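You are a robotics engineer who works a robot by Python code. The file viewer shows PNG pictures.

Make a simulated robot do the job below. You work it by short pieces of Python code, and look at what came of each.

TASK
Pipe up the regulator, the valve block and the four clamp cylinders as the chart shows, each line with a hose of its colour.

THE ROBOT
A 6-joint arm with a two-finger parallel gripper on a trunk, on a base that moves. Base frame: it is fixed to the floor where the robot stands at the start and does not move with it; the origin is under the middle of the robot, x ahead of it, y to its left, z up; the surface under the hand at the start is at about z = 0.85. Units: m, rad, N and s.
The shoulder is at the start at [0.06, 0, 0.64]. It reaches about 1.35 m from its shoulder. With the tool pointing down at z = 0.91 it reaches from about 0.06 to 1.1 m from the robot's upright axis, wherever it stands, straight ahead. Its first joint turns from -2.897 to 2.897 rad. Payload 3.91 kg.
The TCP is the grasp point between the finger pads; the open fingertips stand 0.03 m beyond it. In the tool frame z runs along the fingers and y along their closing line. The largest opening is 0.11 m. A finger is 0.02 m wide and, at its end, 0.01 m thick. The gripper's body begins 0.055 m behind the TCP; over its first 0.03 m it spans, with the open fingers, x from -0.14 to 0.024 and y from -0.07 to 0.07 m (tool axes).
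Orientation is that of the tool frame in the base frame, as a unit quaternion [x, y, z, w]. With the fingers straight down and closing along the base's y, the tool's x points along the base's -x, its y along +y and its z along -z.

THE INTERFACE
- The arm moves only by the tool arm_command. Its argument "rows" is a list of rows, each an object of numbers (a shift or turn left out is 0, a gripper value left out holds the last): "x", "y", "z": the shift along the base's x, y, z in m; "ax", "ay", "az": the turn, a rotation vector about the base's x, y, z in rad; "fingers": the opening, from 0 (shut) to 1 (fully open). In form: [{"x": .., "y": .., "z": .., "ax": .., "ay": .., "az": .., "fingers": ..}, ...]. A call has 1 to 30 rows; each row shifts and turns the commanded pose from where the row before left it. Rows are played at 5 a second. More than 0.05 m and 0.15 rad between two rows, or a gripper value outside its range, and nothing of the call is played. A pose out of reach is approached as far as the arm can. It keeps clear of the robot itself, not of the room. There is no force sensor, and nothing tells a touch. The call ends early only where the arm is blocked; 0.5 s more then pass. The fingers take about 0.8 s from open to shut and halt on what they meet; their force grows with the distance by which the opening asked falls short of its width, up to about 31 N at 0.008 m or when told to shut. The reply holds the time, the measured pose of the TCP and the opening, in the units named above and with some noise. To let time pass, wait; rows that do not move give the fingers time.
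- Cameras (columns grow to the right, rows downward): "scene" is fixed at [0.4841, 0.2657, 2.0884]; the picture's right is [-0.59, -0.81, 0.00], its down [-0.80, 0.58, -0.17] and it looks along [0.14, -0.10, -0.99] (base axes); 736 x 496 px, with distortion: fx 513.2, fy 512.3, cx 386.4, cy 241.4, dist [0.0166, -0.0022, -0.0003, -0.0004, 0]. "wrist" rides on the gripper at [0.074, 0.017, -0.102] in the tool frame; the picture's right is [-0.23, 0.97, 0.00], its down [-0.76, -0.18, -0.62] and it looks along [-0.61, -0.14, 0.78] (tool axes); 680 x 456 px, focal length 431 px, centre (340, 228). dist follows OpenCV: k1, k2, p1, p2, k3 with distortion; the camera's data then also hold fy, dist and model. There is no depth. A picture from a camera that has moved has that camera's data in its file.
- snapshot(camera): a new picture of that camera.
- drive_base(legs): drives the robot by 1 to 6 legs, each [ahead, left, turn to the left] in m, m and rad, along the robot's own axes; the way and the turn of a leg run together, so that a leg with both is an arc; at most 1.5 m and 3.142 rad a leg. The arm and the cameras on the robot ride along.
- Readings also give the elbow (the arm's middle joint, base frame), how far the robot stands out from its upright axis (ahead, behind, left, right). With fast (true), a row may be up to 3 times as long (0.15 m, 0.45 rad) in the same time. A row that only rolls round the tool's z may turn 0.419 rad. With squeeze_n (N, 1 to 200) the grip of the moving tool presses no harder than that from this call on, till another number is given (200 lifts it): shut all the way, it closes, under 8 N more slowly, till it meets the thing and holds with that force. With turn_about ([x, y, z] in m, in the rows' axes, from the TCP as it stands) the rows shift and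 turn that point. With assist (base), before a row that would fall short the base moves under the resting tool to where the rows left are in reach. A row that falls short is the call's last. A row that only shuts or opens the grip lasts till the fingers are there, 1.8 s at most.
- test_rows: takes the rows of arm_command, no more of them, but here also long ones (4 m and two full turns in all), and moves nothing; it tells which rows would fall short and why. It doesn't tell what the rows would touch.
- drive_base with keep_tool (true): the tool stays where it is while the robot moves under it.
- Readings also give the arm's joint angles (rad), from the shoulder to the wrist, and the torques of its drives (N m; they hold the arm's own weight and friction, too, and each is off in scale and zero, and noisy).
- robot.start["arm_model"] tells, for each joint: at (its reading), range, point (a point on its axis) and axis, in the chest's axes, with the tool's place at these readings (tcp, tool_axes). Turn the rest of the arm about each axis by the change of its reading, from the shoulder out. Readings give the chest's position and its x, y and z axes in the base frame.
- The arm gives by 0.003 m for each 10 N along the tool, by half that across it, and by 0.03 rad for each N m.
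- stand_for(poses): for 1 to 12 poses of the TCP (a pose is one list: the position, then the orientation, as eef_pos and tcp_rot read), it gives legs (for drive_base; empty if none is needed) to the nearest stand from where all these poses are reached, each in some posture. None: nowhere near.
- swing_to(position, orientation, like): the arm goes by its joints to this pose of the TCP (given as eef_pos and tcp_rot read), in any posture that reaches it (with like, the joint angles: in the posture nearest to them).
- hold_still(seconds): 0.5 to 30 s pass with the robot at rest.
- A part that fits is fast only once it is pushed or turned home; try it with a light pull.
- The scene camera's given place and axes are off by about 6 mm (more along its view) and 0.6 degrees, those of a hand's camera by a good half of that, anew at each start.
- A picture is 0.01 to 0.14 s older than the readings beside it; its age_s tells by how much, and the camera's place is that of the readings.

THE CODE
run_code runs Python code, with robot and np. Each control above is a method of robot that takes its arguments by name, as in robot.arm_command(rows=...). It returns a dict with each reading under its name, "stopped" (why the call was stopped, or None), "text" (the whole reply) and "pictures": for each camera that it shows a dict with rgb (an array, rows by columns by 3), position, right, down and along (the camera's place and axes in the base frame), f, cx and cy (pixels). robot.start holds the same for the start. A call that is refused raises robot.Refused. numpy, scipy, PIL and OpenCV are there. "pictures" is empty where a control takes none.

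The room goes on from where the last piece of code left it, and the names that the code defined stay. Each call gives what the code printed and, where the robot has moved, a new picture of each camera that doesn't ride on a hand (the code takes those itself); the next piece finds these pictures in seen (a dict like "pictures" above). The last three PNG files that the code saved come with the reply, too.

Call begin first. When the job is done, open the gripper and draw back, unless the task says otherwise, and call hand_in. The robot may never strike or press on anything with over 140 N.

Request:
begin()

```text
The code runs in /workdir/runs/start0.
time: 0.0
eef_pos: [0.5245, -0.2808, 1.1819]
tcp_rot: [0.001, 1.0, 0.0, -0.001]
grip_width: 0.11
joint angles: [0.545, -0.059, 0.0, 1.429, 0.0, 1.77, -0.545]
joint torques: [-1.41, -18.2, -0.44, -21.15, 0.17, 0.34, 0.26]
elbow: [0.0709, -0.006, 1.2327]
robot x, y, heading: [-0.0003, -0.0024, 0.008]
stands out: [0.666, 0.305, 0.305, 0.35]
chest position: [0.0619, -0.0009, 0.6395]
chest axes: [[1.0, 0.0, -0.0024], [0.0, 1.0, 0.0009], [0.0024, -0.0009, 1.0]]
at 0 s; pictures: scene
```

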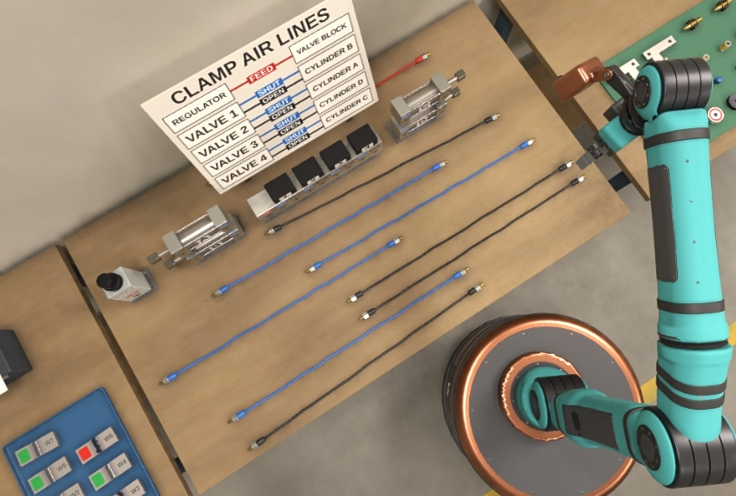

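```python
import json, os
from PIL import Image
import cv2
s=robot.start
for k,v in s.items():
    if k not in('pictures','text'): print(k, v)
print(s['text'])
for c,p in s['pictures'].items():
    print(c,{k:v for k,v in p.items() if k!='rgb'})
im=Image.fromarray(s['pictures']['scene']['rgb'])
im.resize((736*2,496*2),Image.LANCZOS).save('s0.png')
r=robot.snapshot(camera='wrist')
print(r['text'])
p=r['pictures']['wrist']
print({k:v for k,v in p.items() if k!='rgb'})
Image.fromarray(p['rgb']).save('w0.png')
print(os.listdir('.'))
```

```text
stopped None
time 0.0
eef_pos [0.5245, -0.2808, 1.1819]
tcp_rot [0.001, 1.0, 0.0, -0.001]
grip_width 0.11
joint angles [0.545, -0.059, 0.0, 1.429, 0.0, 1.77, -0.545]
joint torques [-1.41, -18.2, -0.44, -21.15, 0.17, 0.34, 0.26]
elbow [0.0709, -0.006, 1.2327]
robot x, y, heading [-0.0003, -0.0024, 0.008]
stands out [0.666, 0.305, 0.305, 0.35]
chest position [0.0619, -0.0009, 0.6395]
chest axes [[1.0, 0.0, -0.0024], [0.0, 1.0, 0.0009], [0.0024, -0.0009, 1.0]]
arm_model {'at': [0.54489, -0.05864, 0.0, 1.42977, 0.00035, 1.76924, -0.54489], 'range': [[-2.86234, 2.86234], [-1.46608, 2.05949], [0.0, 0.0], [0.03491, 2.56563], [-2.86234, 2.86234], [-2.00713, 2.00713], [-3.00197, 3.00197]], 'point': [[-0.0012, 0.0004, -0.1493], [-0.0016, 0.0006, 0.0007], [-0.0109, 0.0061, 0.1782], [0.0068, -0.0048, 0.5952], [0.1455, -0.0889, 0.6757], [0.4572, -0.2779, 0.7504], [0.4575, -0.278, 0.6804]], 'axis': [[0.0024, -0.0009, -1.0], [0.5183, 0.8552, 0.0005], [0.0, 0.0, 0.0], [0.5183, 0.8552, 0.0005], [0.8377, -0.5078, 0.2009], [0.5182, 0.8552, 0.0008], [0.0037, -0.0013, -1.0]], 'slides': [False, False, False, False, False, False, False], 'tcp': [0.458, -0.2782, 0.5454], 'tool_axes': [[-1.0, -0.0001, -0.0037], [-0.0001, 1.0, -0.0013], [0.0037, -0.0013, -1.0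]]}
time: 0.0
eef_pos: [0.5245, -0.2808, 1.1819]
tcp_rot: [0.001, 1.0, 0.0, -0.001]
grip_width: 0.11
joint angles: [0.545, -0.059, 0.0, 1.429, 0.0, 1.77, -0.545]
joint torques: [-1.41, -18.2, -0.44, -21.15, 0.17, 0.34, 0.26]
elbow: [0.0709, -0.006, 1.2327]
robot x, y, heading: [-0.0003, -0.0024, 0.008]
stands out: [0.666, 0.305, 0.305, 0.35]
chest position: [0.0619, -0.0009, 0.6395]
chest axes: [[1.0, 0.0, -0.0024], [0.0, 1.0, 0.0009], [0.0024, -0.0009, 1.0]]
scene {'position': array([0.4841, 0.2657, 2.0884]), 'right': array([-0.5902, -0.8073,  0.    ]), 'down': array([-0.7953,  0.5815, -0.1713]), 'along': array([ 0.1383, -0.1011, -0.9852]), 'f': 513.2, 'cx': 386.4, 'cy': 241.4, 'fy': 512.3, 'dist': array([ 0.0166, -0.0022, -0.0003, -0.0004,  0.    ]), 'model': 'radial', 'age_s': 0.046}
wrist {'position': array([ 0.4497, -0.2639,  1.2822]), 'right': array([0.2285, 0.9736, 0.001 ]), 'down': array([ 0.7615, -0.1794,  0.6227]), 'along': array([ 0.6064, -0.1416, -0.7824]), 'f': 431.1, 'cx': 340.0, 'cy': 228.0, 'age_s': 0.039}
taken
{'position': array([ 0.4497, -0.2639,  1.2822]), 'right': array([0.2285, 0.9736, 0.001 ]), 'down': array([ 0.7615, -0.1794,  0.6227]), 'along': array([ 0.6064, -0.1416, -0.7824]), 'f': 431.1, 'cx': 340.0, 'cy': 228.0, 'age_s': 0.039}
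['now.json', '.link', 's0.png', '.new', '.mark', '.shown', 'printed.txt', 'w0.png', 'pics']
at 0 s; pictures: s0.png, w0.png
```

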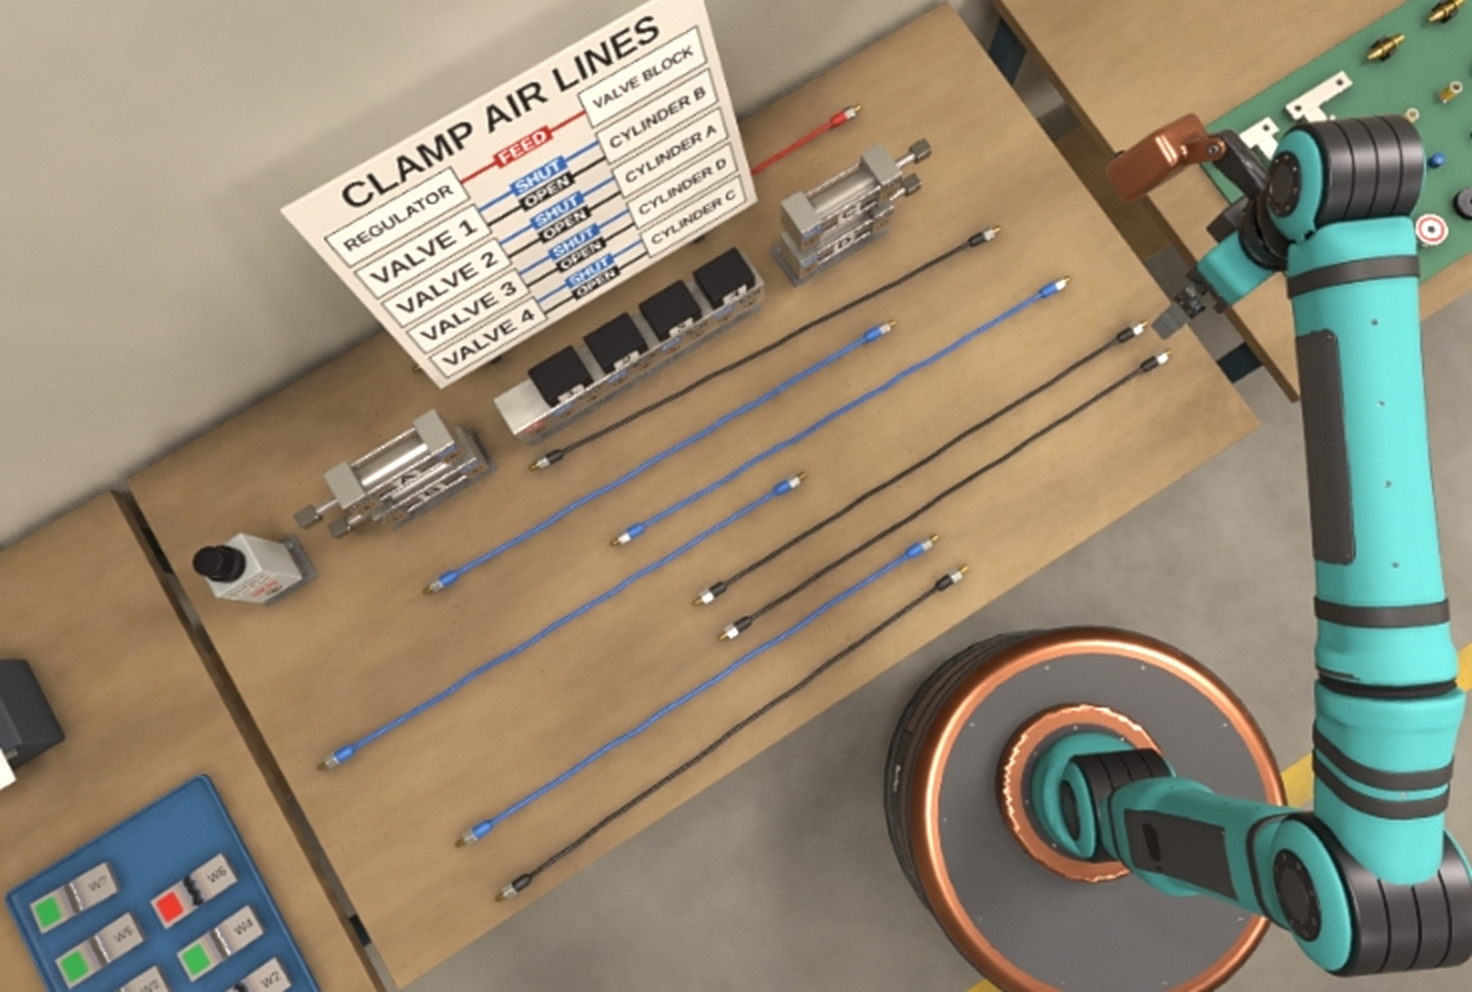

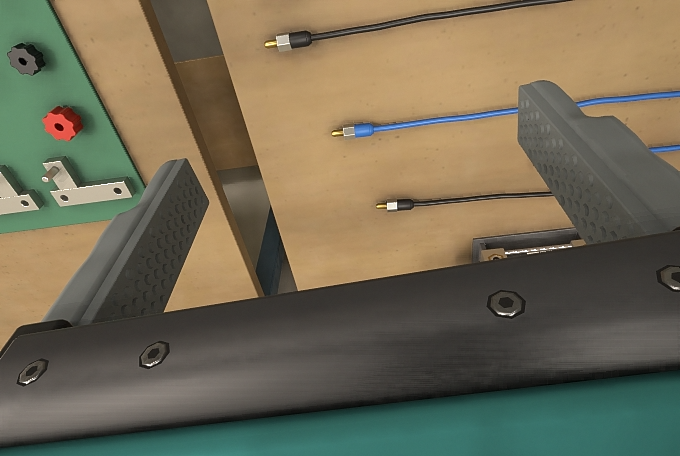

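```python
from scipy.spatial.transform import Rotation as Rot
import time
np.set_printoptions(precision=4,suppress=True,linewidth=160)
def ray(p,u,v):
    fy=p.get('fy',p['f'])
    x=(u-p['cx'])/p['f']; y=(v-p['cy'])/fy
    if 'dist' in p:
        K=np.array([[p['f'],0,p['cx']],[0,fy,p['cy']],[0,0,1.]])
        x,y=cv2.undistortPoints(np.array([[[u,v]]],float),K,np.array(p['dist'],float))[0,0]
    d=x*np.array(p['right'])+y*np.array(p['down'])+np.array(p['along'])
    return np.array(p['position']),d/np.linalg.norm(d)
def onz(p,u,v,z):
    o,d=ray(p,u,v); return o+d*(z-o[2])/d[2]
def proj(p,X):
    X=np.array(X,float)-np.array(p['position'])
    x=X@p['right'];y=X@p['down'];z=X@p['along']
    x=x/z;y=y/z
    if 'dist' in p:
        k1,k2,p1,p2,k3=p['dist']; r2=x*x+y*y; f=1+k1*r2+k2*r2*r2+k3*r2**3
        x,y=x*f+2*p1*x*y+p2*(r2+2*x*x), y*f+p1*(r2+2*y*y)+2*p2*x*y
    return np.stack([p['cx']+p['f']*x,p['cy']+p.get('fy',p['f'])*y],-1)
sc=s['pictures']['scene']
ends={'k1':((532,468),(1000,230)),'b1':((424,592),(895,324)),'b2':((612,545),(1070,279)),'b3':((320,768),(806,476)),'k2':((694,603),(1150,324)),'k3':((718,638),(1171,354)),'b4':((457,843),(939,537)),'k4':((497,898),(968,567)),'red':((414,369),(861,107))}
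for k,(a,b) in ends.items():
    A=onz(sc,a[0]/2,a[1]/2,0.857);B=onz(sc,b[0]/2,b[1]/2,0.857)
    print(k,A,B,np.linalg.norm(A-B))
for n,(u,v) in {'tabNL':(398,988),'tabFL':(130,483),'tabFR':(945,3),'tabNR':(1260,427),'reg':(310,575),'cylL':(493,466),'cylR':(797,285),'blockL':(532,447),'blockR':(765,305),'chartL':(497,361),'chartR':(700,240)}.items():
    print(n,onz(sc,u/2,v/2,0.85))
im.crop((60,170,280,320)).resize((1320,900),Image.LANCZOS).save('a.png')
im.crop((230,30,490,230)).resize((1300,1000),Image.LANCZOS).save('b.png')
print(open('now.json').read()[:600]); print(os.listdir('pics'))
```

```text
k1 [0.8451 0.3656 0.857 ] [ 0.7501 -0.2863  0.857 ] 0.6587307523973877
b1 [0.7955 0.5534 0.857 ] [ 0.7297 -0.1032  0.857 ] 0.659933565068331
b2 [0.7098 0.3406 0.857 ] [ 0.6466 -0.3167  0.857 ] 0.6603575914071882
b3 [0.6952 0.76   0.857 ] [0.6399 0.1017 0.857 ] 0.6606480174706842
k2 [0.5947 0.3013 0.857 ] [ 0.5417 -0.3598  0.857 ] 0.6632447182181809
k3 [0.5442 0.3023 0.857 ] [ 0.4963 -0.3559  0.857 ] 0.6599093024569144
b4 [0.5319 0.6782 0.857 ] [0.485  0.0167 0.857 ] 0.6630946006161978
k4 [0.455  0.6742 0.857 ] [0.4358 0.0109 0.857 ] 0.66358396321012
red [1.0348 0.4135 0.857 ] [ 0.9895 -0.2456  0.857 ] 0.6606767384418946
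tabNL [0.4407 0.8182 0.85  ]
tabFL [1.1191 0.77   0.85  ]
tabFR [ 1.0456 -0.4281  0.85  ]
tabNR [ 0.3599 -0.3874  0.85  ]
reg [0.8951 0.6539 0.85  ]
cylL [0.8773 0.4033 0.85  ]
cylR [ 0.8454 -0.0364  0.85  ]
blockL [0.869  0.3514 0.85  ]
blockR [0.8479 0.0119 0.85  ]
chartL [0.9859 0.3253 0.85  ]
chartR [0.9669 0.0277 0.85  ]
{"scene": "pics/001_scene"}
['001_scene.png', '000_scene.png', '000_wrist.json', '000_scene.json', '000_wrist.png', '002_wrist.png', '002_wrist.json', '001_scene.json']
at 0 s; pictures: a.png, b.png
```

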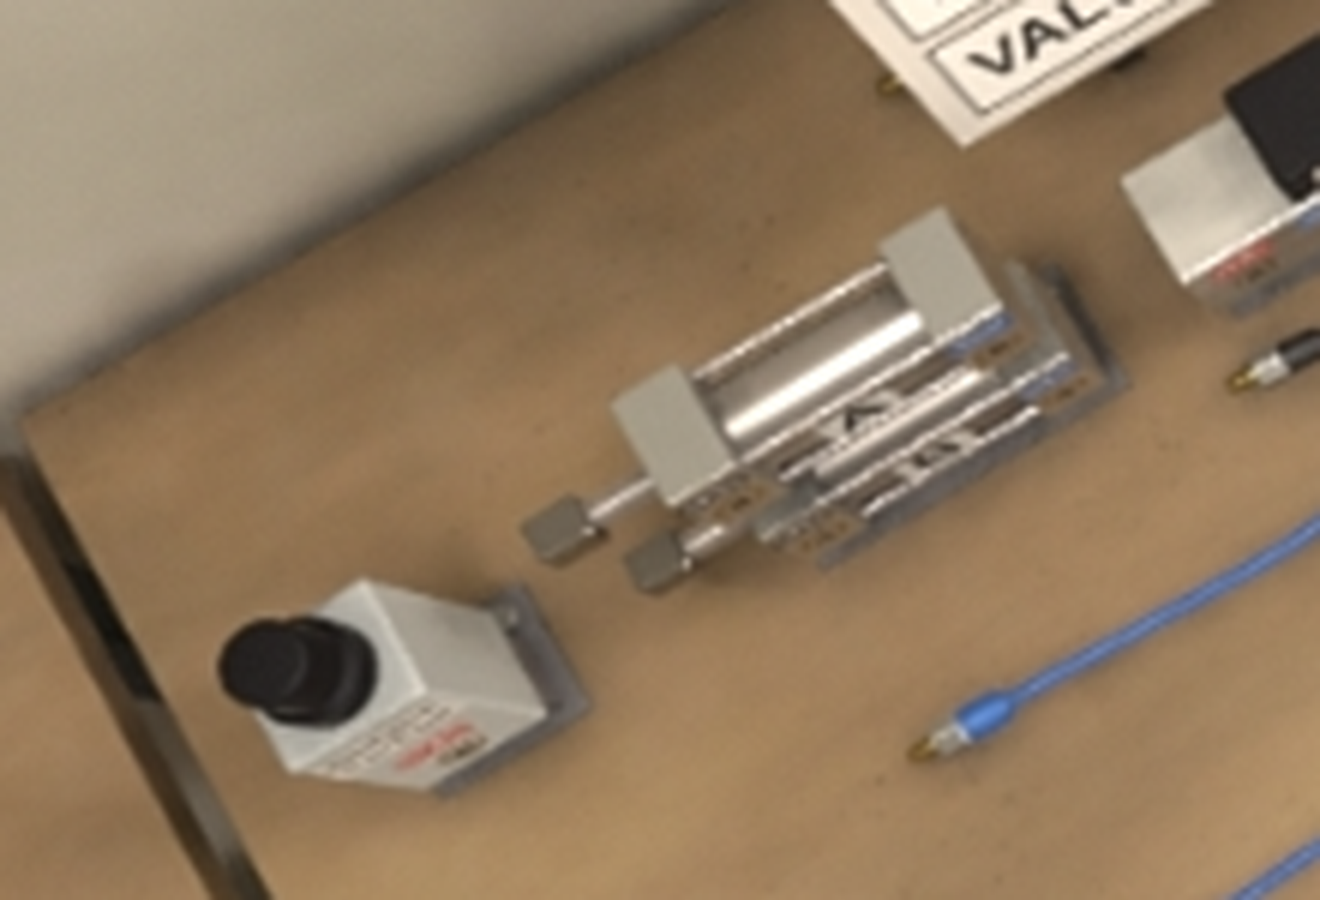

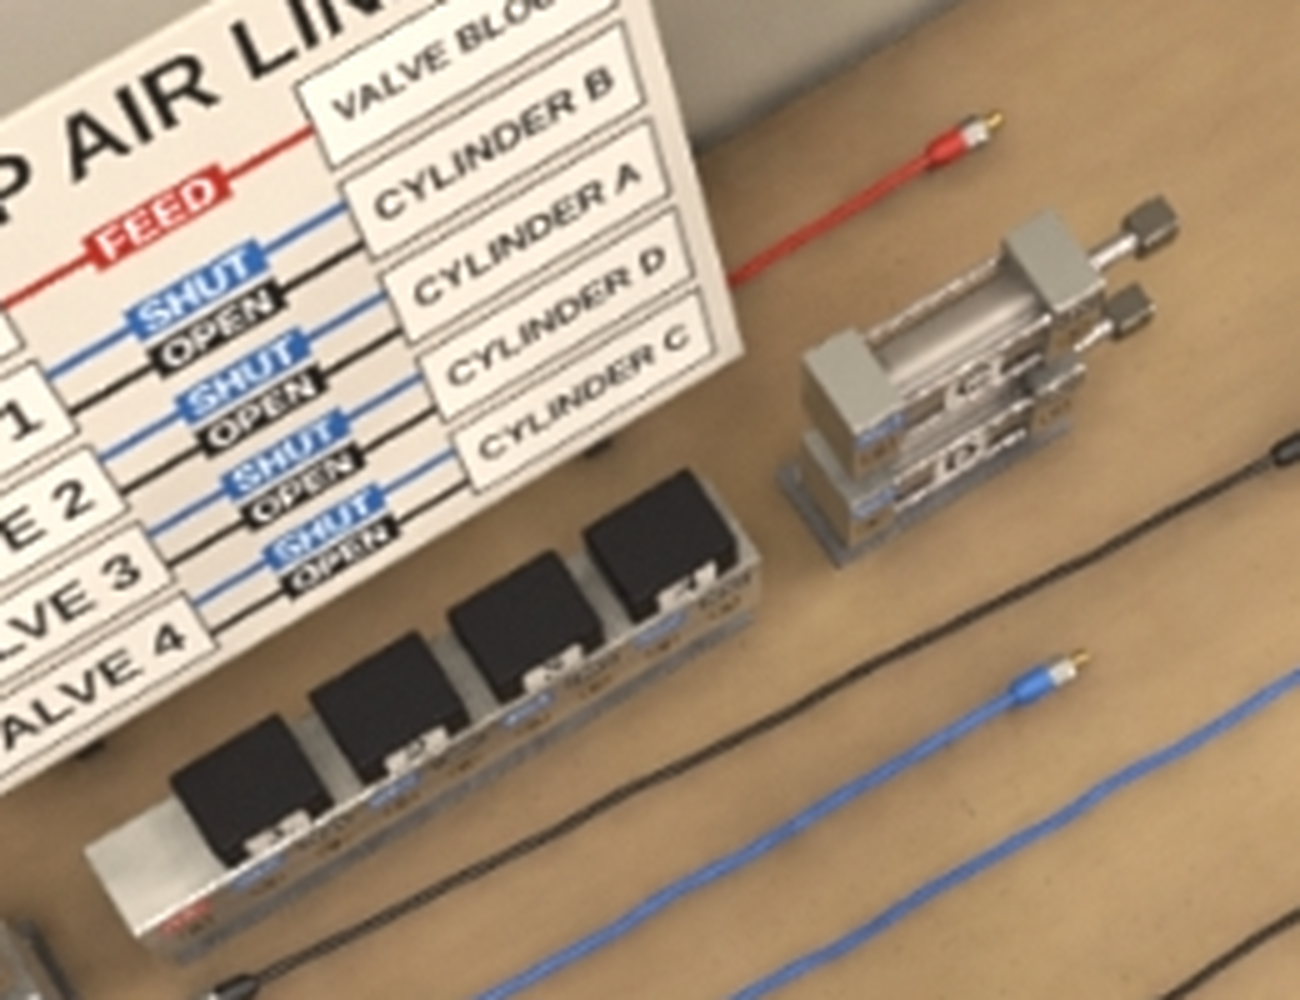

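```python
R0=np.array([[-1,0,0],[0,1,0],[0,0,-1.]])
def RT(yaw,pitch,roll=0):
    # yaw: heading of the tool's -x ; pitch: fingers tilted forward from straight down
    return Rot.from_euler('z',yaw).as_matrix()@Rot.from_euler('x',roll).as_matrix()@Rot.from_euler('y',-pitch).as_matrix()@R0
class S: pass
S.p=np.array(s['eef_pos']);S.R=Rot.from_quat(s['tcp_rot']).as_matrix();S.last=s
def pose(r): return np.array(r['eef_pos']),Rot.from_quat(r['tcp_rot']).as_matrix()
def mkrows(p0,Ra,p1,Rb,step=0.04,astep=0.12,fingers=None):
    d=np.array(p1)-p0; rv=Rot.from_matrix(Rb@Ra.T).as_rotvec()
    n=int(max(1,np.ceil(np.linalg.norm(d)/step),np.ceil(np.linalg.norm(rv)/astep)))
    row=dict(x=d[0]/n,y=d[1]/n,z=d[2]/n,ax=rv[0]/n,ay=rv[1]/n,az=rv[2]/n)
    row={k:float(v) for k,v in row.items()}
    if fingers is not None: row['fingers']=float(fingers)
    return [dict(row) for i in range(n)]
def play(rows,**kw):
    for i in range(0,len(rows),30):
        r=robot.arm_command(rows=rows[i:i+30],**kw); S.last=r
        if r['stopped']:
            print('STOPPED',r['text']); S.p,S.R=pose(r); raise RuntimeError('stopped: '+str(r['stopped']))
    return r
def move(p=None,R=None,step=0.04,astep=0.12,fingers=None,**kw):
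    p=S.p if p is None else np.array(p,float); R=S.R if R is None else R
    r=play(mkrows(S.p,S.R,p,R,step,astep,fingers),**kw); S.p=p.copy();S.R=R.copy(); return r
def err(r=None):
    r=r or S.last
    p,R=pose(r); return (p-S.p)*1000,np.degrees(Rot.from_matrix(R@S.R.T).as_rotvec())
def snap(name=None,cam='wrist',scale=1):
    r=robot.snapshot(camera=cam); p=r['pictures'][cam]
    if name:
        im=Image.fromarray(p['rgb'])
        if scale!=1: im=im.resize((int(im.width*scale),int(im.height*scale)),Image.LANCZOS)
        im.save(name)
    return p
print(proj(sc,[0.4497,-0.2639,1.2822])*2, proj(sc,S.p)*2)
r=move([0.55,0.15,1.15],RT(0,np.radians(45)))
print(r['text'],err(), r['pictures'].keys())
w1=snap('w.png',scale=2)
```

```text
[1320.4398  308.7149] [1223.3403  272.9348]
time: 3.6
eef_pos: [0.548, 0.1523, 1.1523]
tcp_rot: [-0.001, 0.924, 0.002, 0.383]
grip_width: 0.11
joint angles: [-0.417, -0.367, 0.0, 1.862, -0.361, 0.934, 0.522]
joint torques: [-0.51, -1.92, -0.91, -22.94, -0.3, -0.43, 0.2]
elbow: [-0.0962, -0.0668, 1.2108]
joints allow a turn about the tool's z of: [2.443, -3.491]
robot x, y, heading: [-0.0003, -0.0024, 0.008]
stands out: [0.615, 0.305, 0.305, 0.305]
chest position: [0.0612, -0.0009, 0.6392]
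chest axes: [[1.0, 0.0001, -0.0012], [-0.0001, 1.0, -0.0001], [0.0012, 0.0001, 1.0]] (array([-2. ,  2.3,  2.3]), array([ 0.1678, -0.0282,  0.1935])) dict_keys([])
at 4 s; pictures: scene, w.png
```

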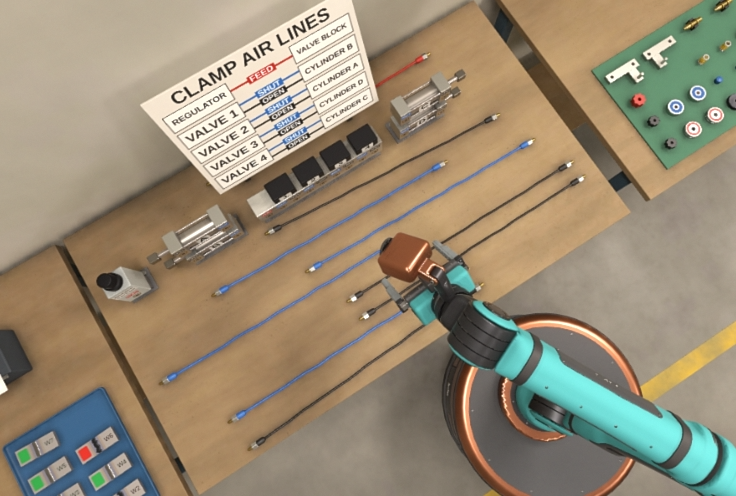

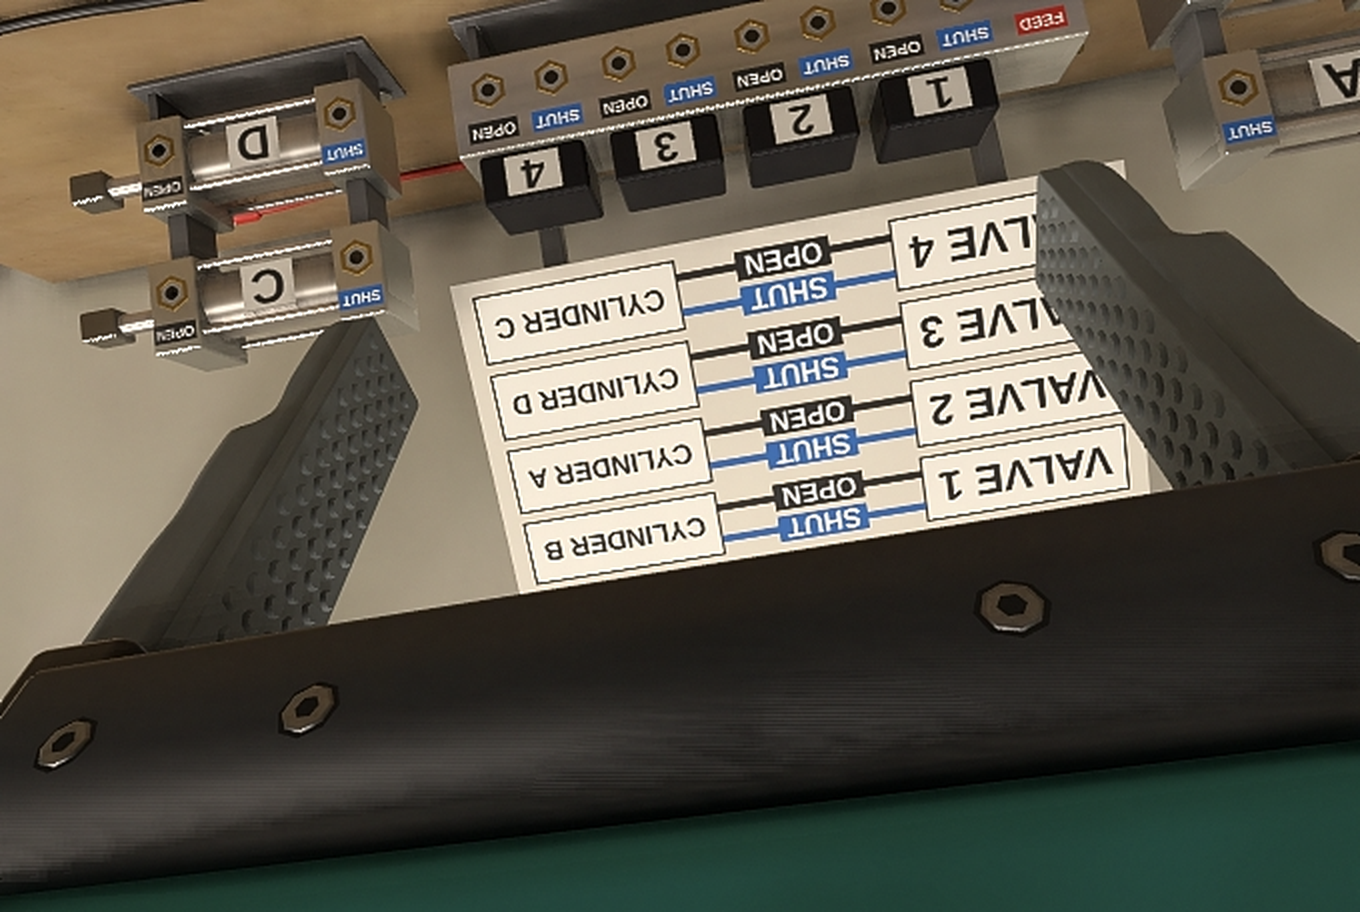

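```python
for i in range(4):
    r=robot.hold_still(seconds=0.5); print(r['eef_pos'],r['tcp_rot'],r['robot x, y, heading'],r['chest position'])
Rside=np.array([[0,0,1],[1,0,0],[0,1,0.]])  # tool z along +x, tool y up, tool x along +y
print(np.linalg.det(Rside))
rows=mkrows(S.p,S.R,[0.66,0.15,1.45],Rside)
print(robot.test_rows(rows=rows)['text'])
```

```text
[0.5481, 0.1522, 1.1523] [-0.001, 0.924, 0.002, 0.383] [-0.0003, -0.0024, 0.008] [0.0612, -0.0009, 0.6392]
[0.5481, 0.1522, 1.1523] [-0.001, 0.924, 0.002, 0.383] [-0.0003, -0.0024, 0.008] [0.0612, -0.0009, 0.6392]
[0.5481, 0.1522, 1.1523] [-0.001, 0.924, 0.002, 0.383] [-0.0003, -0.0024, 0.008] [0.0612, -0.0009, 0.6392]
[0.5481, 0.1522, 1.1523] [-0.001, 0.924, 0.002, 0.383] [-0.0003, -0.0024, 0.008] [0.0612, -0.0009, 0.6392]
1.0
every row is in reach
at 6 s; pictures: scene
```

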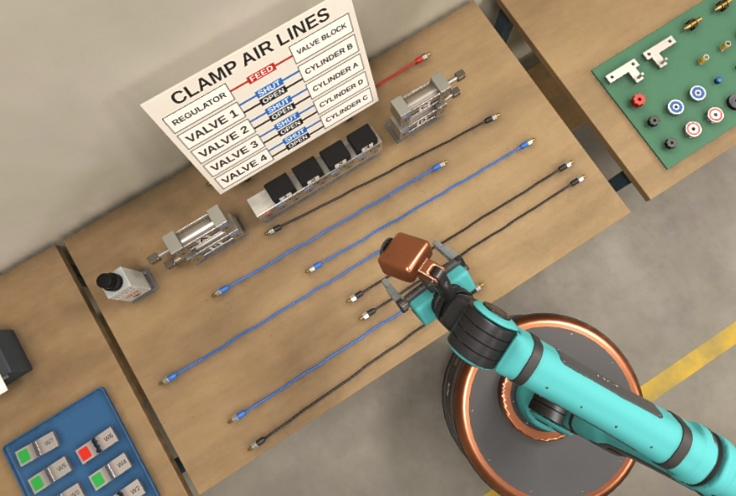

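```python
S.p,S.R=pose(S.last)
r=move([0.66,0.15,1.5],Rside)
print(r['text'],err())
sp=snap(None,'scene')
im=Image.fromarray(sp['rgb'])
from PIL import ImageDraw
k=3
big=im.resize((736*k,496*k),Image.LANCZOS); d=ImageDraw.Draw(big)
p,R=pose(r)
for x in np.arange(-0.16,0.121,0.02):
    for z in np.arange(-0.2,0.061,0.02):
        u,v=(proj(sp,p+R@[x,0,z])+0.5)*k
        c='red' if abs(x)<1e-6 or abs(z)<1e-6 else 'yellow'
        d.ellipse((u-2,v-2,u+2,v+2),fill=c)
u,v=proj(sp,p+R@[-0.02,0,-0.07])*k
big.crop((int(u-600),int(v-500),int(u+600),int(v+500))).save('a.png')
```

```text
time: 9.5
eef_pos: [0.6604, 0.1482, 1.4989]
tcp_rot: [0.503, 0.5, 0.5, 0.497]
grip_width: 0.11
joint angles: [-0.361, -0.176, 0.0, 1.318, -0.731, 0.557, 2.227]
joint torques: [-1.98, -10.27, -0.61, -19.39, -0.55, -0.68, 0.01]
elbow: [0.0038, -0.0196, 1.2342]
joints allow a turn about the tool's z of: [0.698, -5.236]
robot x, y, heading: [-0.0003, -0.0024, 0.008]
stands out: [0.691, 0.305, 0.305, 0.305]
chest position: [0.0616, -0.0008, 0.6392]
chest axes: [[1.0, 0.0, -0.002], [0.0, 1.0, -0.0003], [0.002, 0.0003, 1.0]] (array([ 0.4, -1.8, -1.1]), array([ 0.3438,  0.3438, -0.    ]))
at 10 s; pictures: scene, a.png
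```

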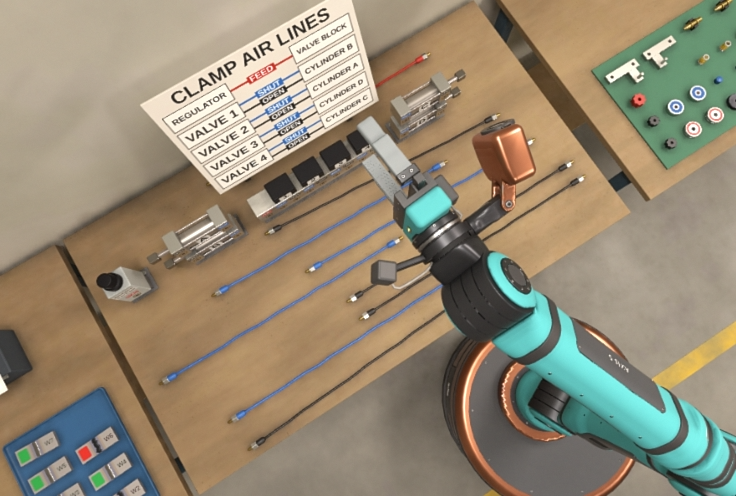

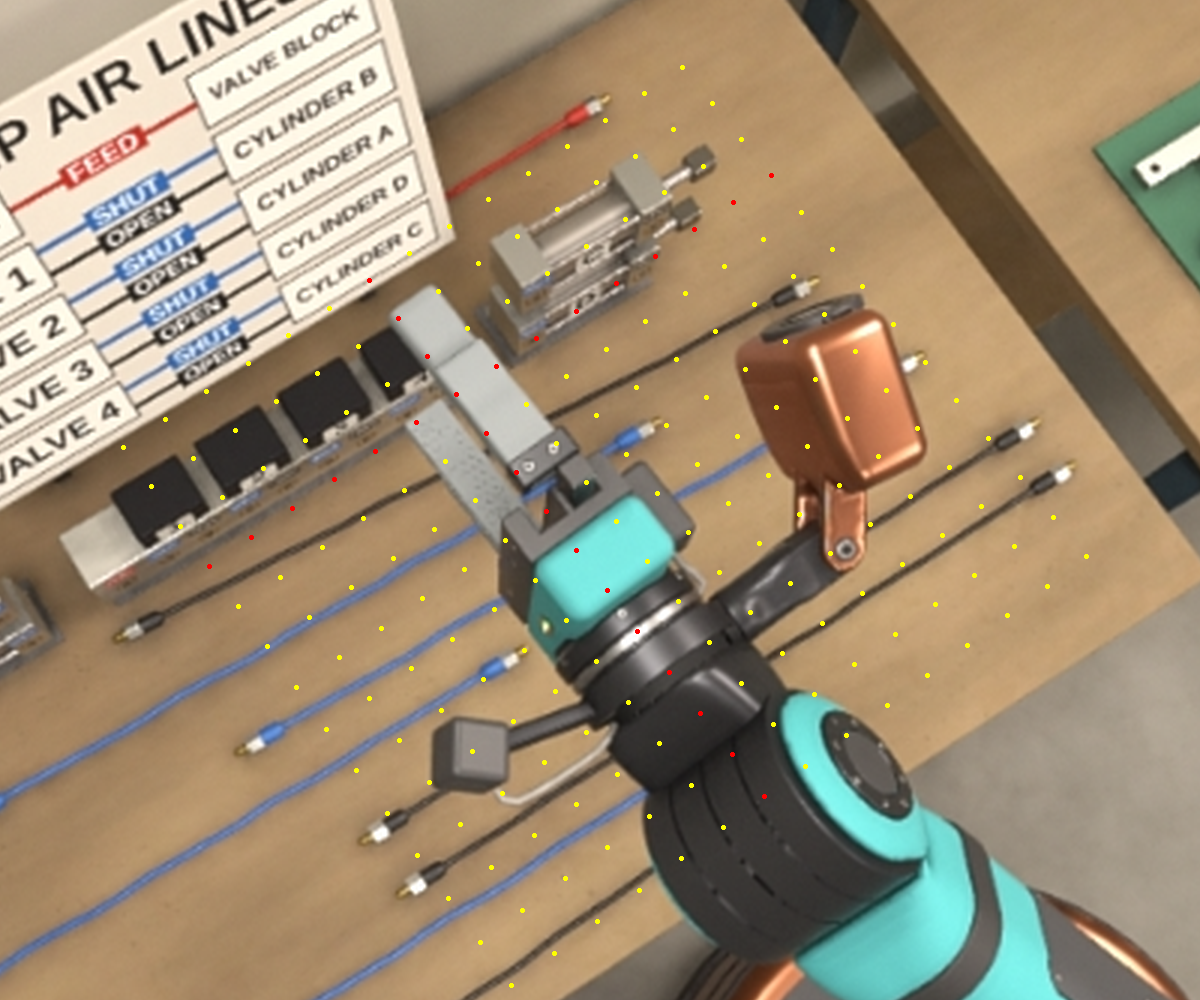

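```python
D=np.radians
def show(p,name,scale=2,crop=None):
    im=Image.fromarray(p['rgb']).rotate(180)
    if crop: im=im.crop(crop)
    im.resize((int(im.width*scale),int(im.height*scale)),Image.LANCZOS).save(name)
def look():
    r=robot.snapshot(camera='wrist'); p=dict(r['pictures']['wrist']); p['tcp']=pose(S.last); return p
views=[]
move([0.62,0.0,1.2],RT(0,D(35)))
for y in (-0.05,0.15,0.35):
    move([0.68,y,1.03],RT(0,D(35)))
    robot.hold_still(seconds=0.5)
    views.append(look()); print(S.last['eef_pos'],err())
for i in range(3): show(views[i],f'v{i}.png')
```

```text
[0.6798, -0.0505, 1.0285] (array([-0.2, -0.5, -1.5]), array([-0.2186,  0.0869, -0.0689]))
[0.6817, 0.1486, 1.0291] (array([ 1.7, -1.4, -0.9]), array([-0.437 , -0.0224, -0.1378]))
[0.6803, 0.349, 1.0266] (array([ 0.3, -1. , -3.4]), array([-0.3278,  0.0869, -0.1034]))
at 19 s; pictures: scene, v0.png, v1.png, v2.png
```

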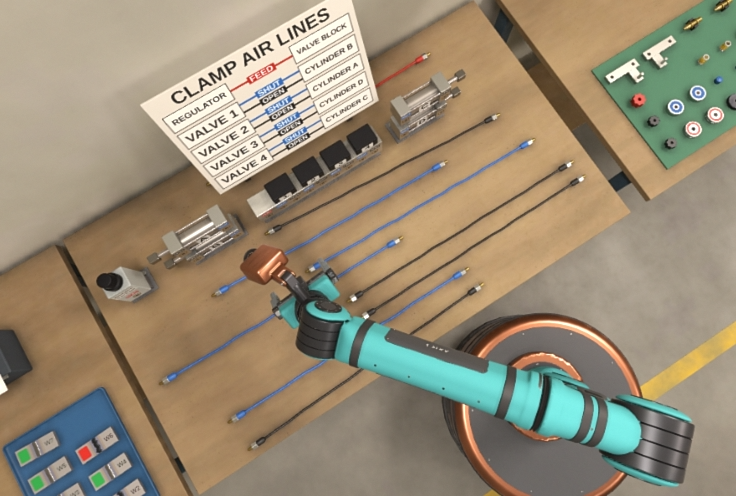

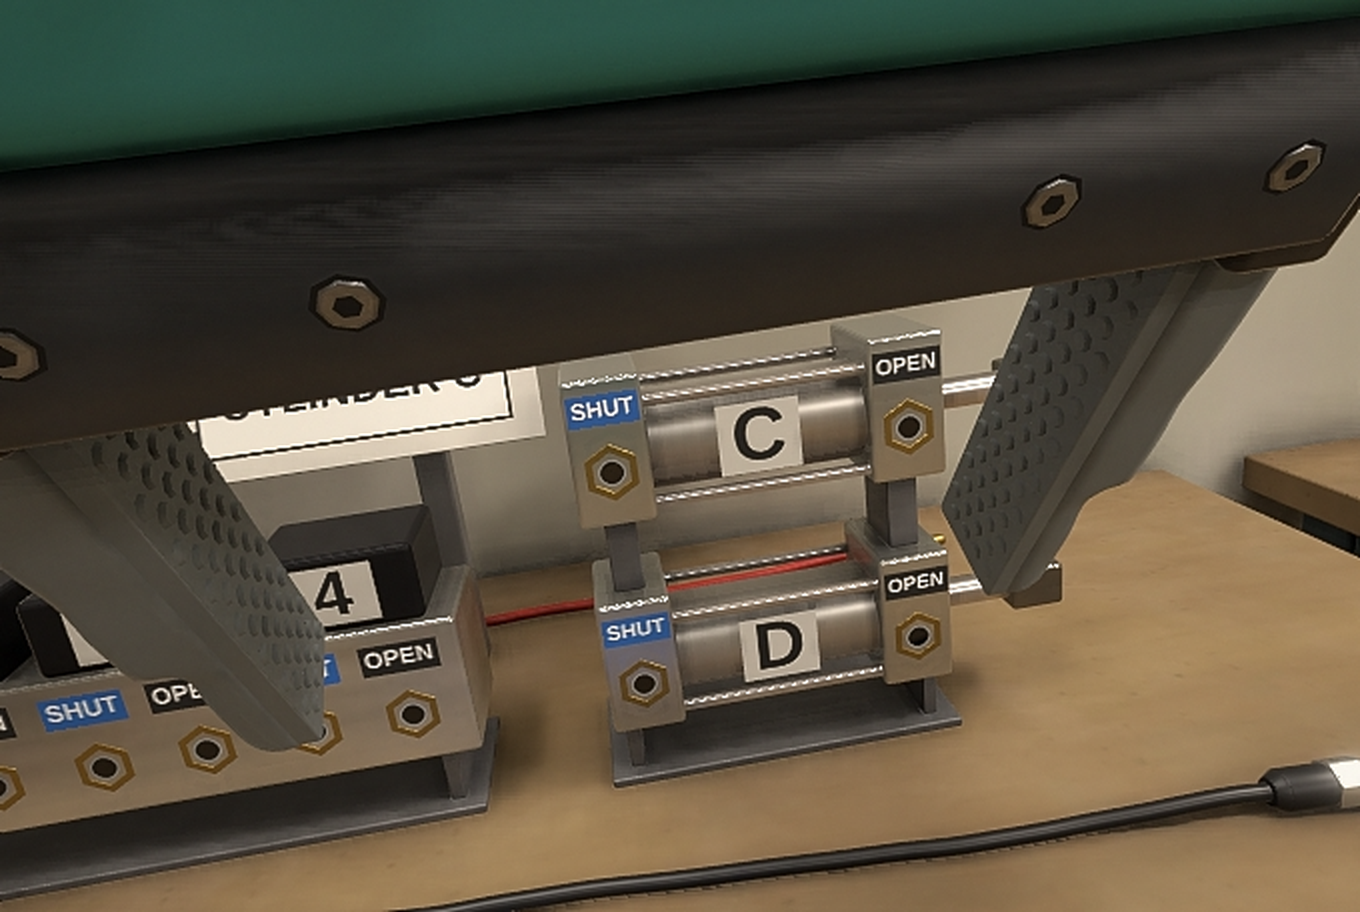

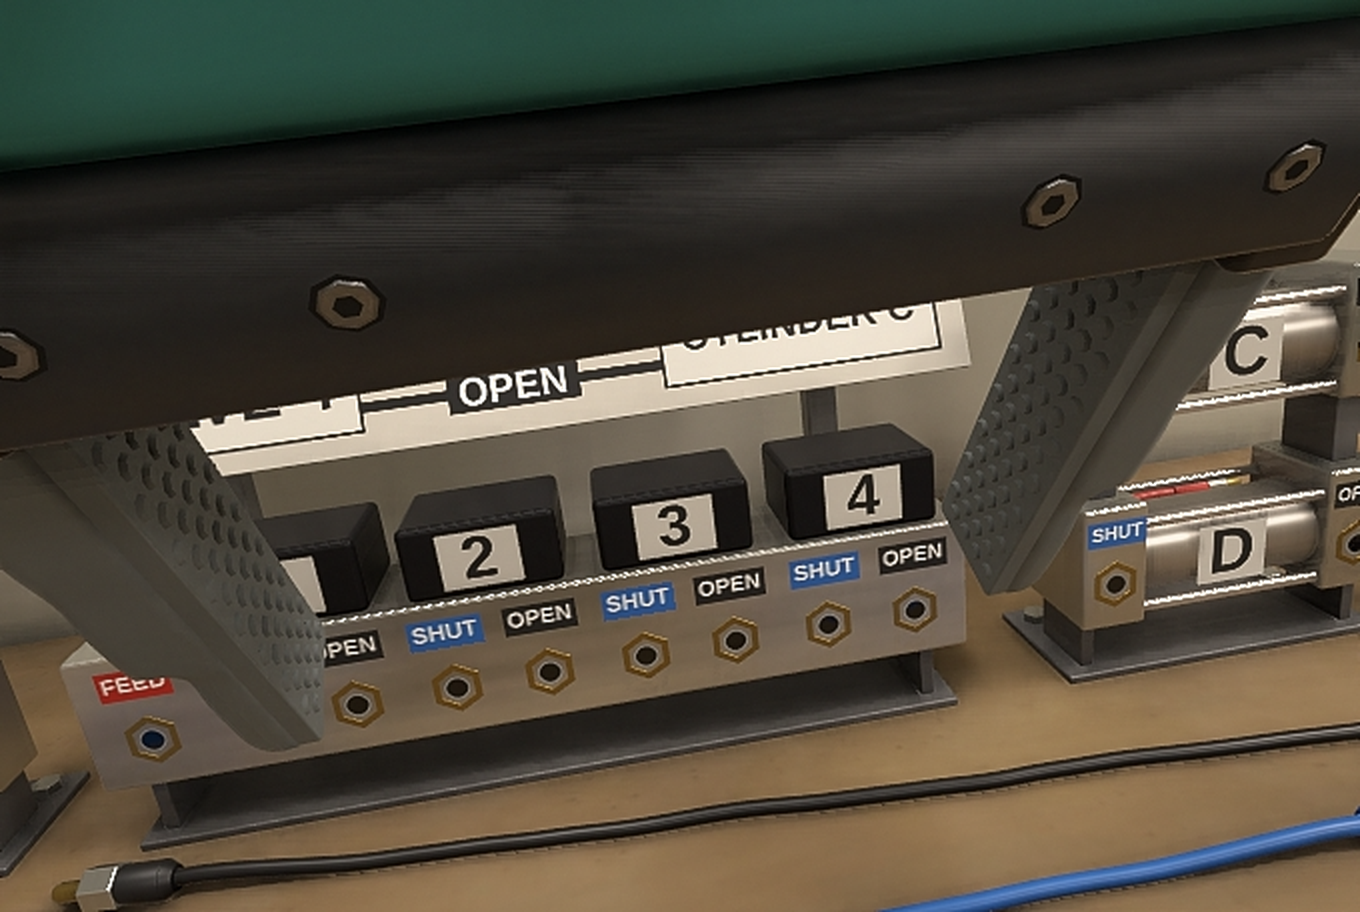

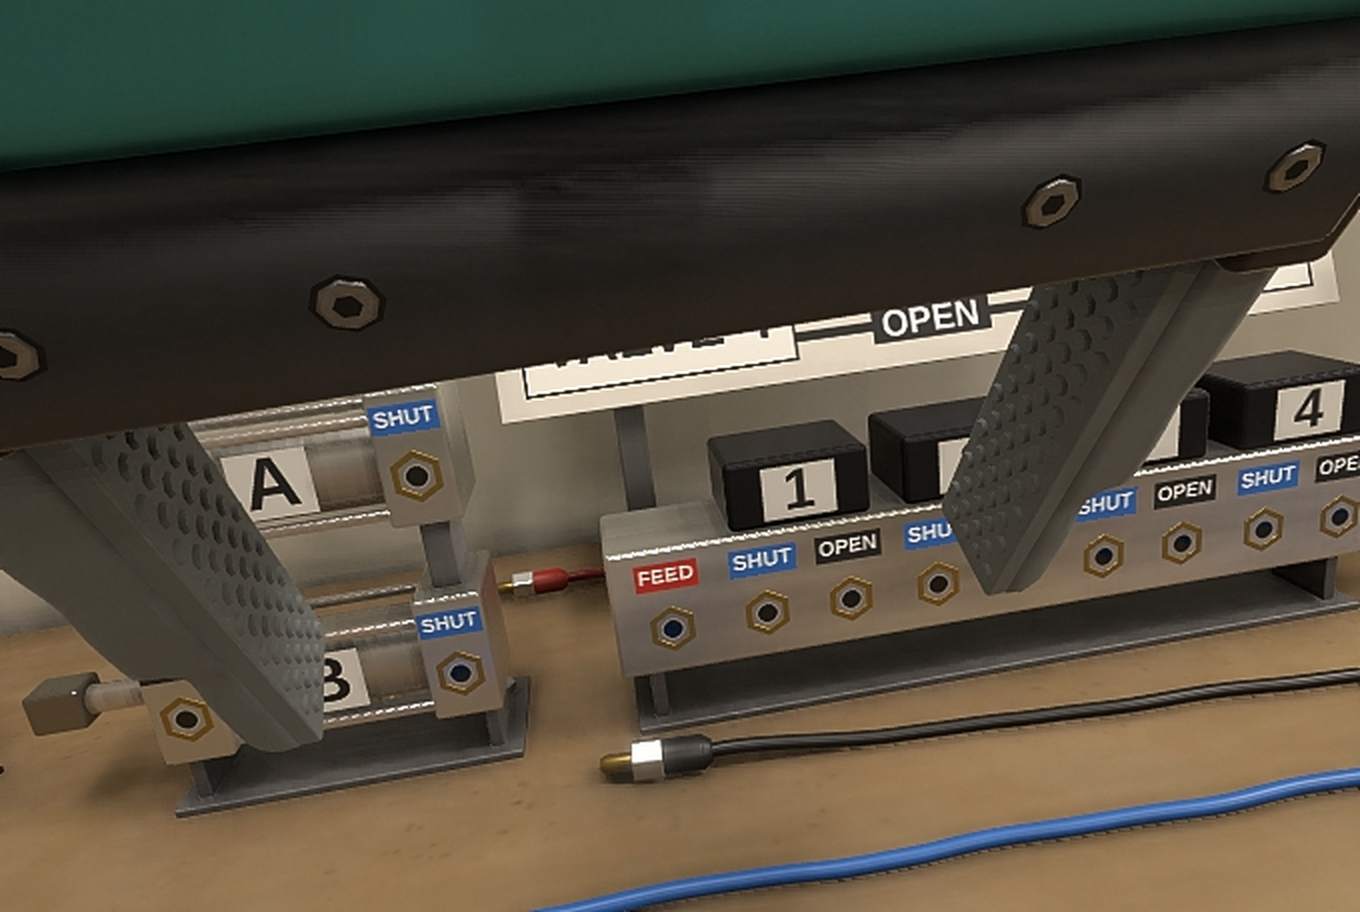

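```python
plan=[([0.70,0.50,1.00],0,38,0),([0.70,0.66,1.00],0,38,0),([0.68,0.58,1.02],25,35,0),([0.68,0.55,1.02],-20,35,0),([0.72,0.33,0.98],0,33,0),
([0.70,0.25,1.00],25,35,10),([0.70,0.22,1.00],-25,35,-10),([0.72,0.15,0.96],0,42,0),([0.72,0.05,1.05],0,20,0),([0.68,-0.10,1.00],0,40,0),([0.68,-0.12,1.02],28,35,0),([0.68,-0.04,1.02],-22,35,15),([0.60,0.10,1.10],0,30,-15)]
for p,yw,pt,rl in plan:
    move(p,RT(D(yw),D(pt),D(rl)))
    robot.hold_still(seconds=0.5)
    views.append(look()); print(S.last['eef_pos'],err(),S.last['joint angles'])
show(views[3],'v0.png');show(views[4],'v1.png');show(views[12],'v2.png')
```

```text
[0.7002, 0.4976, 1.0003] (array([ 0.2, -2.4,  0.3]), array([-0.3962,  0.2963, -0.2577])) [-0.773, 0.206, 0.0, 1.531, -0.552, 0.977, 0.991]
[0.6997, 0.6581, 0.9995] (array([-0.3, -1.9, -0.5]), array([-0.1047,  0.0795, -0.3996])) [-0.911, 0.417, 0.0, 1.234, -0.576, 1.117, 1.077]
[0.6792, 0.5809, 1.0195] (array([-0.8,  0.9, -0.5]), array([ 0.0396, -0.1543, -0.0559])) [-0.803, 0.236, 0.0, 1.445, -0.269, 0.892, 0.475]
[0.6791, 0.5504, 1.0183] (array([-0.9,  0.4, -1.7]), array([-0.0698,  0.0196, -0.0736])) [-0.86, 0.311, 0.0, 1.344, -0.593, 1.293, 1.319]
[0.7201, 0.3306, 0.978] (array([ 0.1,  0.6, -2. ]), array([ 0.0651, -0.1023, -0.2196])) [-0.543, 0.079, 0.0, 1.714, -0.379, 0.876, 0.723]
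[0.701, 0.2483, 0.9986] (array([ 1. , -1.7, -1.4]), array([-0.2569, -0.0601, -0.3377])) [-0.309, -0.038, 0.0, 1.815, 0.3, 0.784, -0.22]
[0.7012, 0.2187, 0.9999] (array([ 1.2, -1.3, -0.1]), array([-0.2267, -0.3006, -0.255 ])) [-0.496, 0.042, 0.0, 1.73, -0.639, 1.176, 1.077]
[0.7207, 0.1476, 0.9578] (array([ 0.7, -2.4, -2.2]), array([-0.255 ,  0.0566,  0.0248])) [-0.278, -0.068, 0.0, 1.948, -0.353, 0.576, 0.506]
[0.7207, 0.0476, 1.0486] (array([ 0.7, -2.4, -1.4]), array([ 0.0929, -0.1487,  0.1327])) [-0.08, -0.012, 0.0, 1.649, -0.03, 1.15, 0.087]
[0.6819, -0.1005, 0.9993] (array([ 1.9, -0.5, -0.7]), array([-0.2545,  0.0142,  0.0293])) [0.202, -0.157, 0.0, 1.951, 0.208, 0.667, -0.323]
[0.6799, -0.1215, 1.0183] (array([-0.1, -1.5, -1.7]), array([-0.0194, -0.1568, -0.1019])) [0.332, -0.087, 0.0, 1.827, 0.518, 1.014, -1.011]
[0.6799, -0.0424, 1.0168] (array([-0.1, -2.4, -3.2]), array([-0.1899, -0.0256,  0.0558])) [0.075, -0.168, 0.0, 1.915, 0.035, 0.735, 0.374]
[0.6009, 0.099, 1.0982] (array([ 0.9, -1. , -1.8]), array([-0.1558,  0.0431, -0.2621])) [-0.319, -0.227, 0.0, 1.803, -0.421, 1.148, 0.344]
at 50 s; pictures: scene, v0.png, v1.png, v2.png
```

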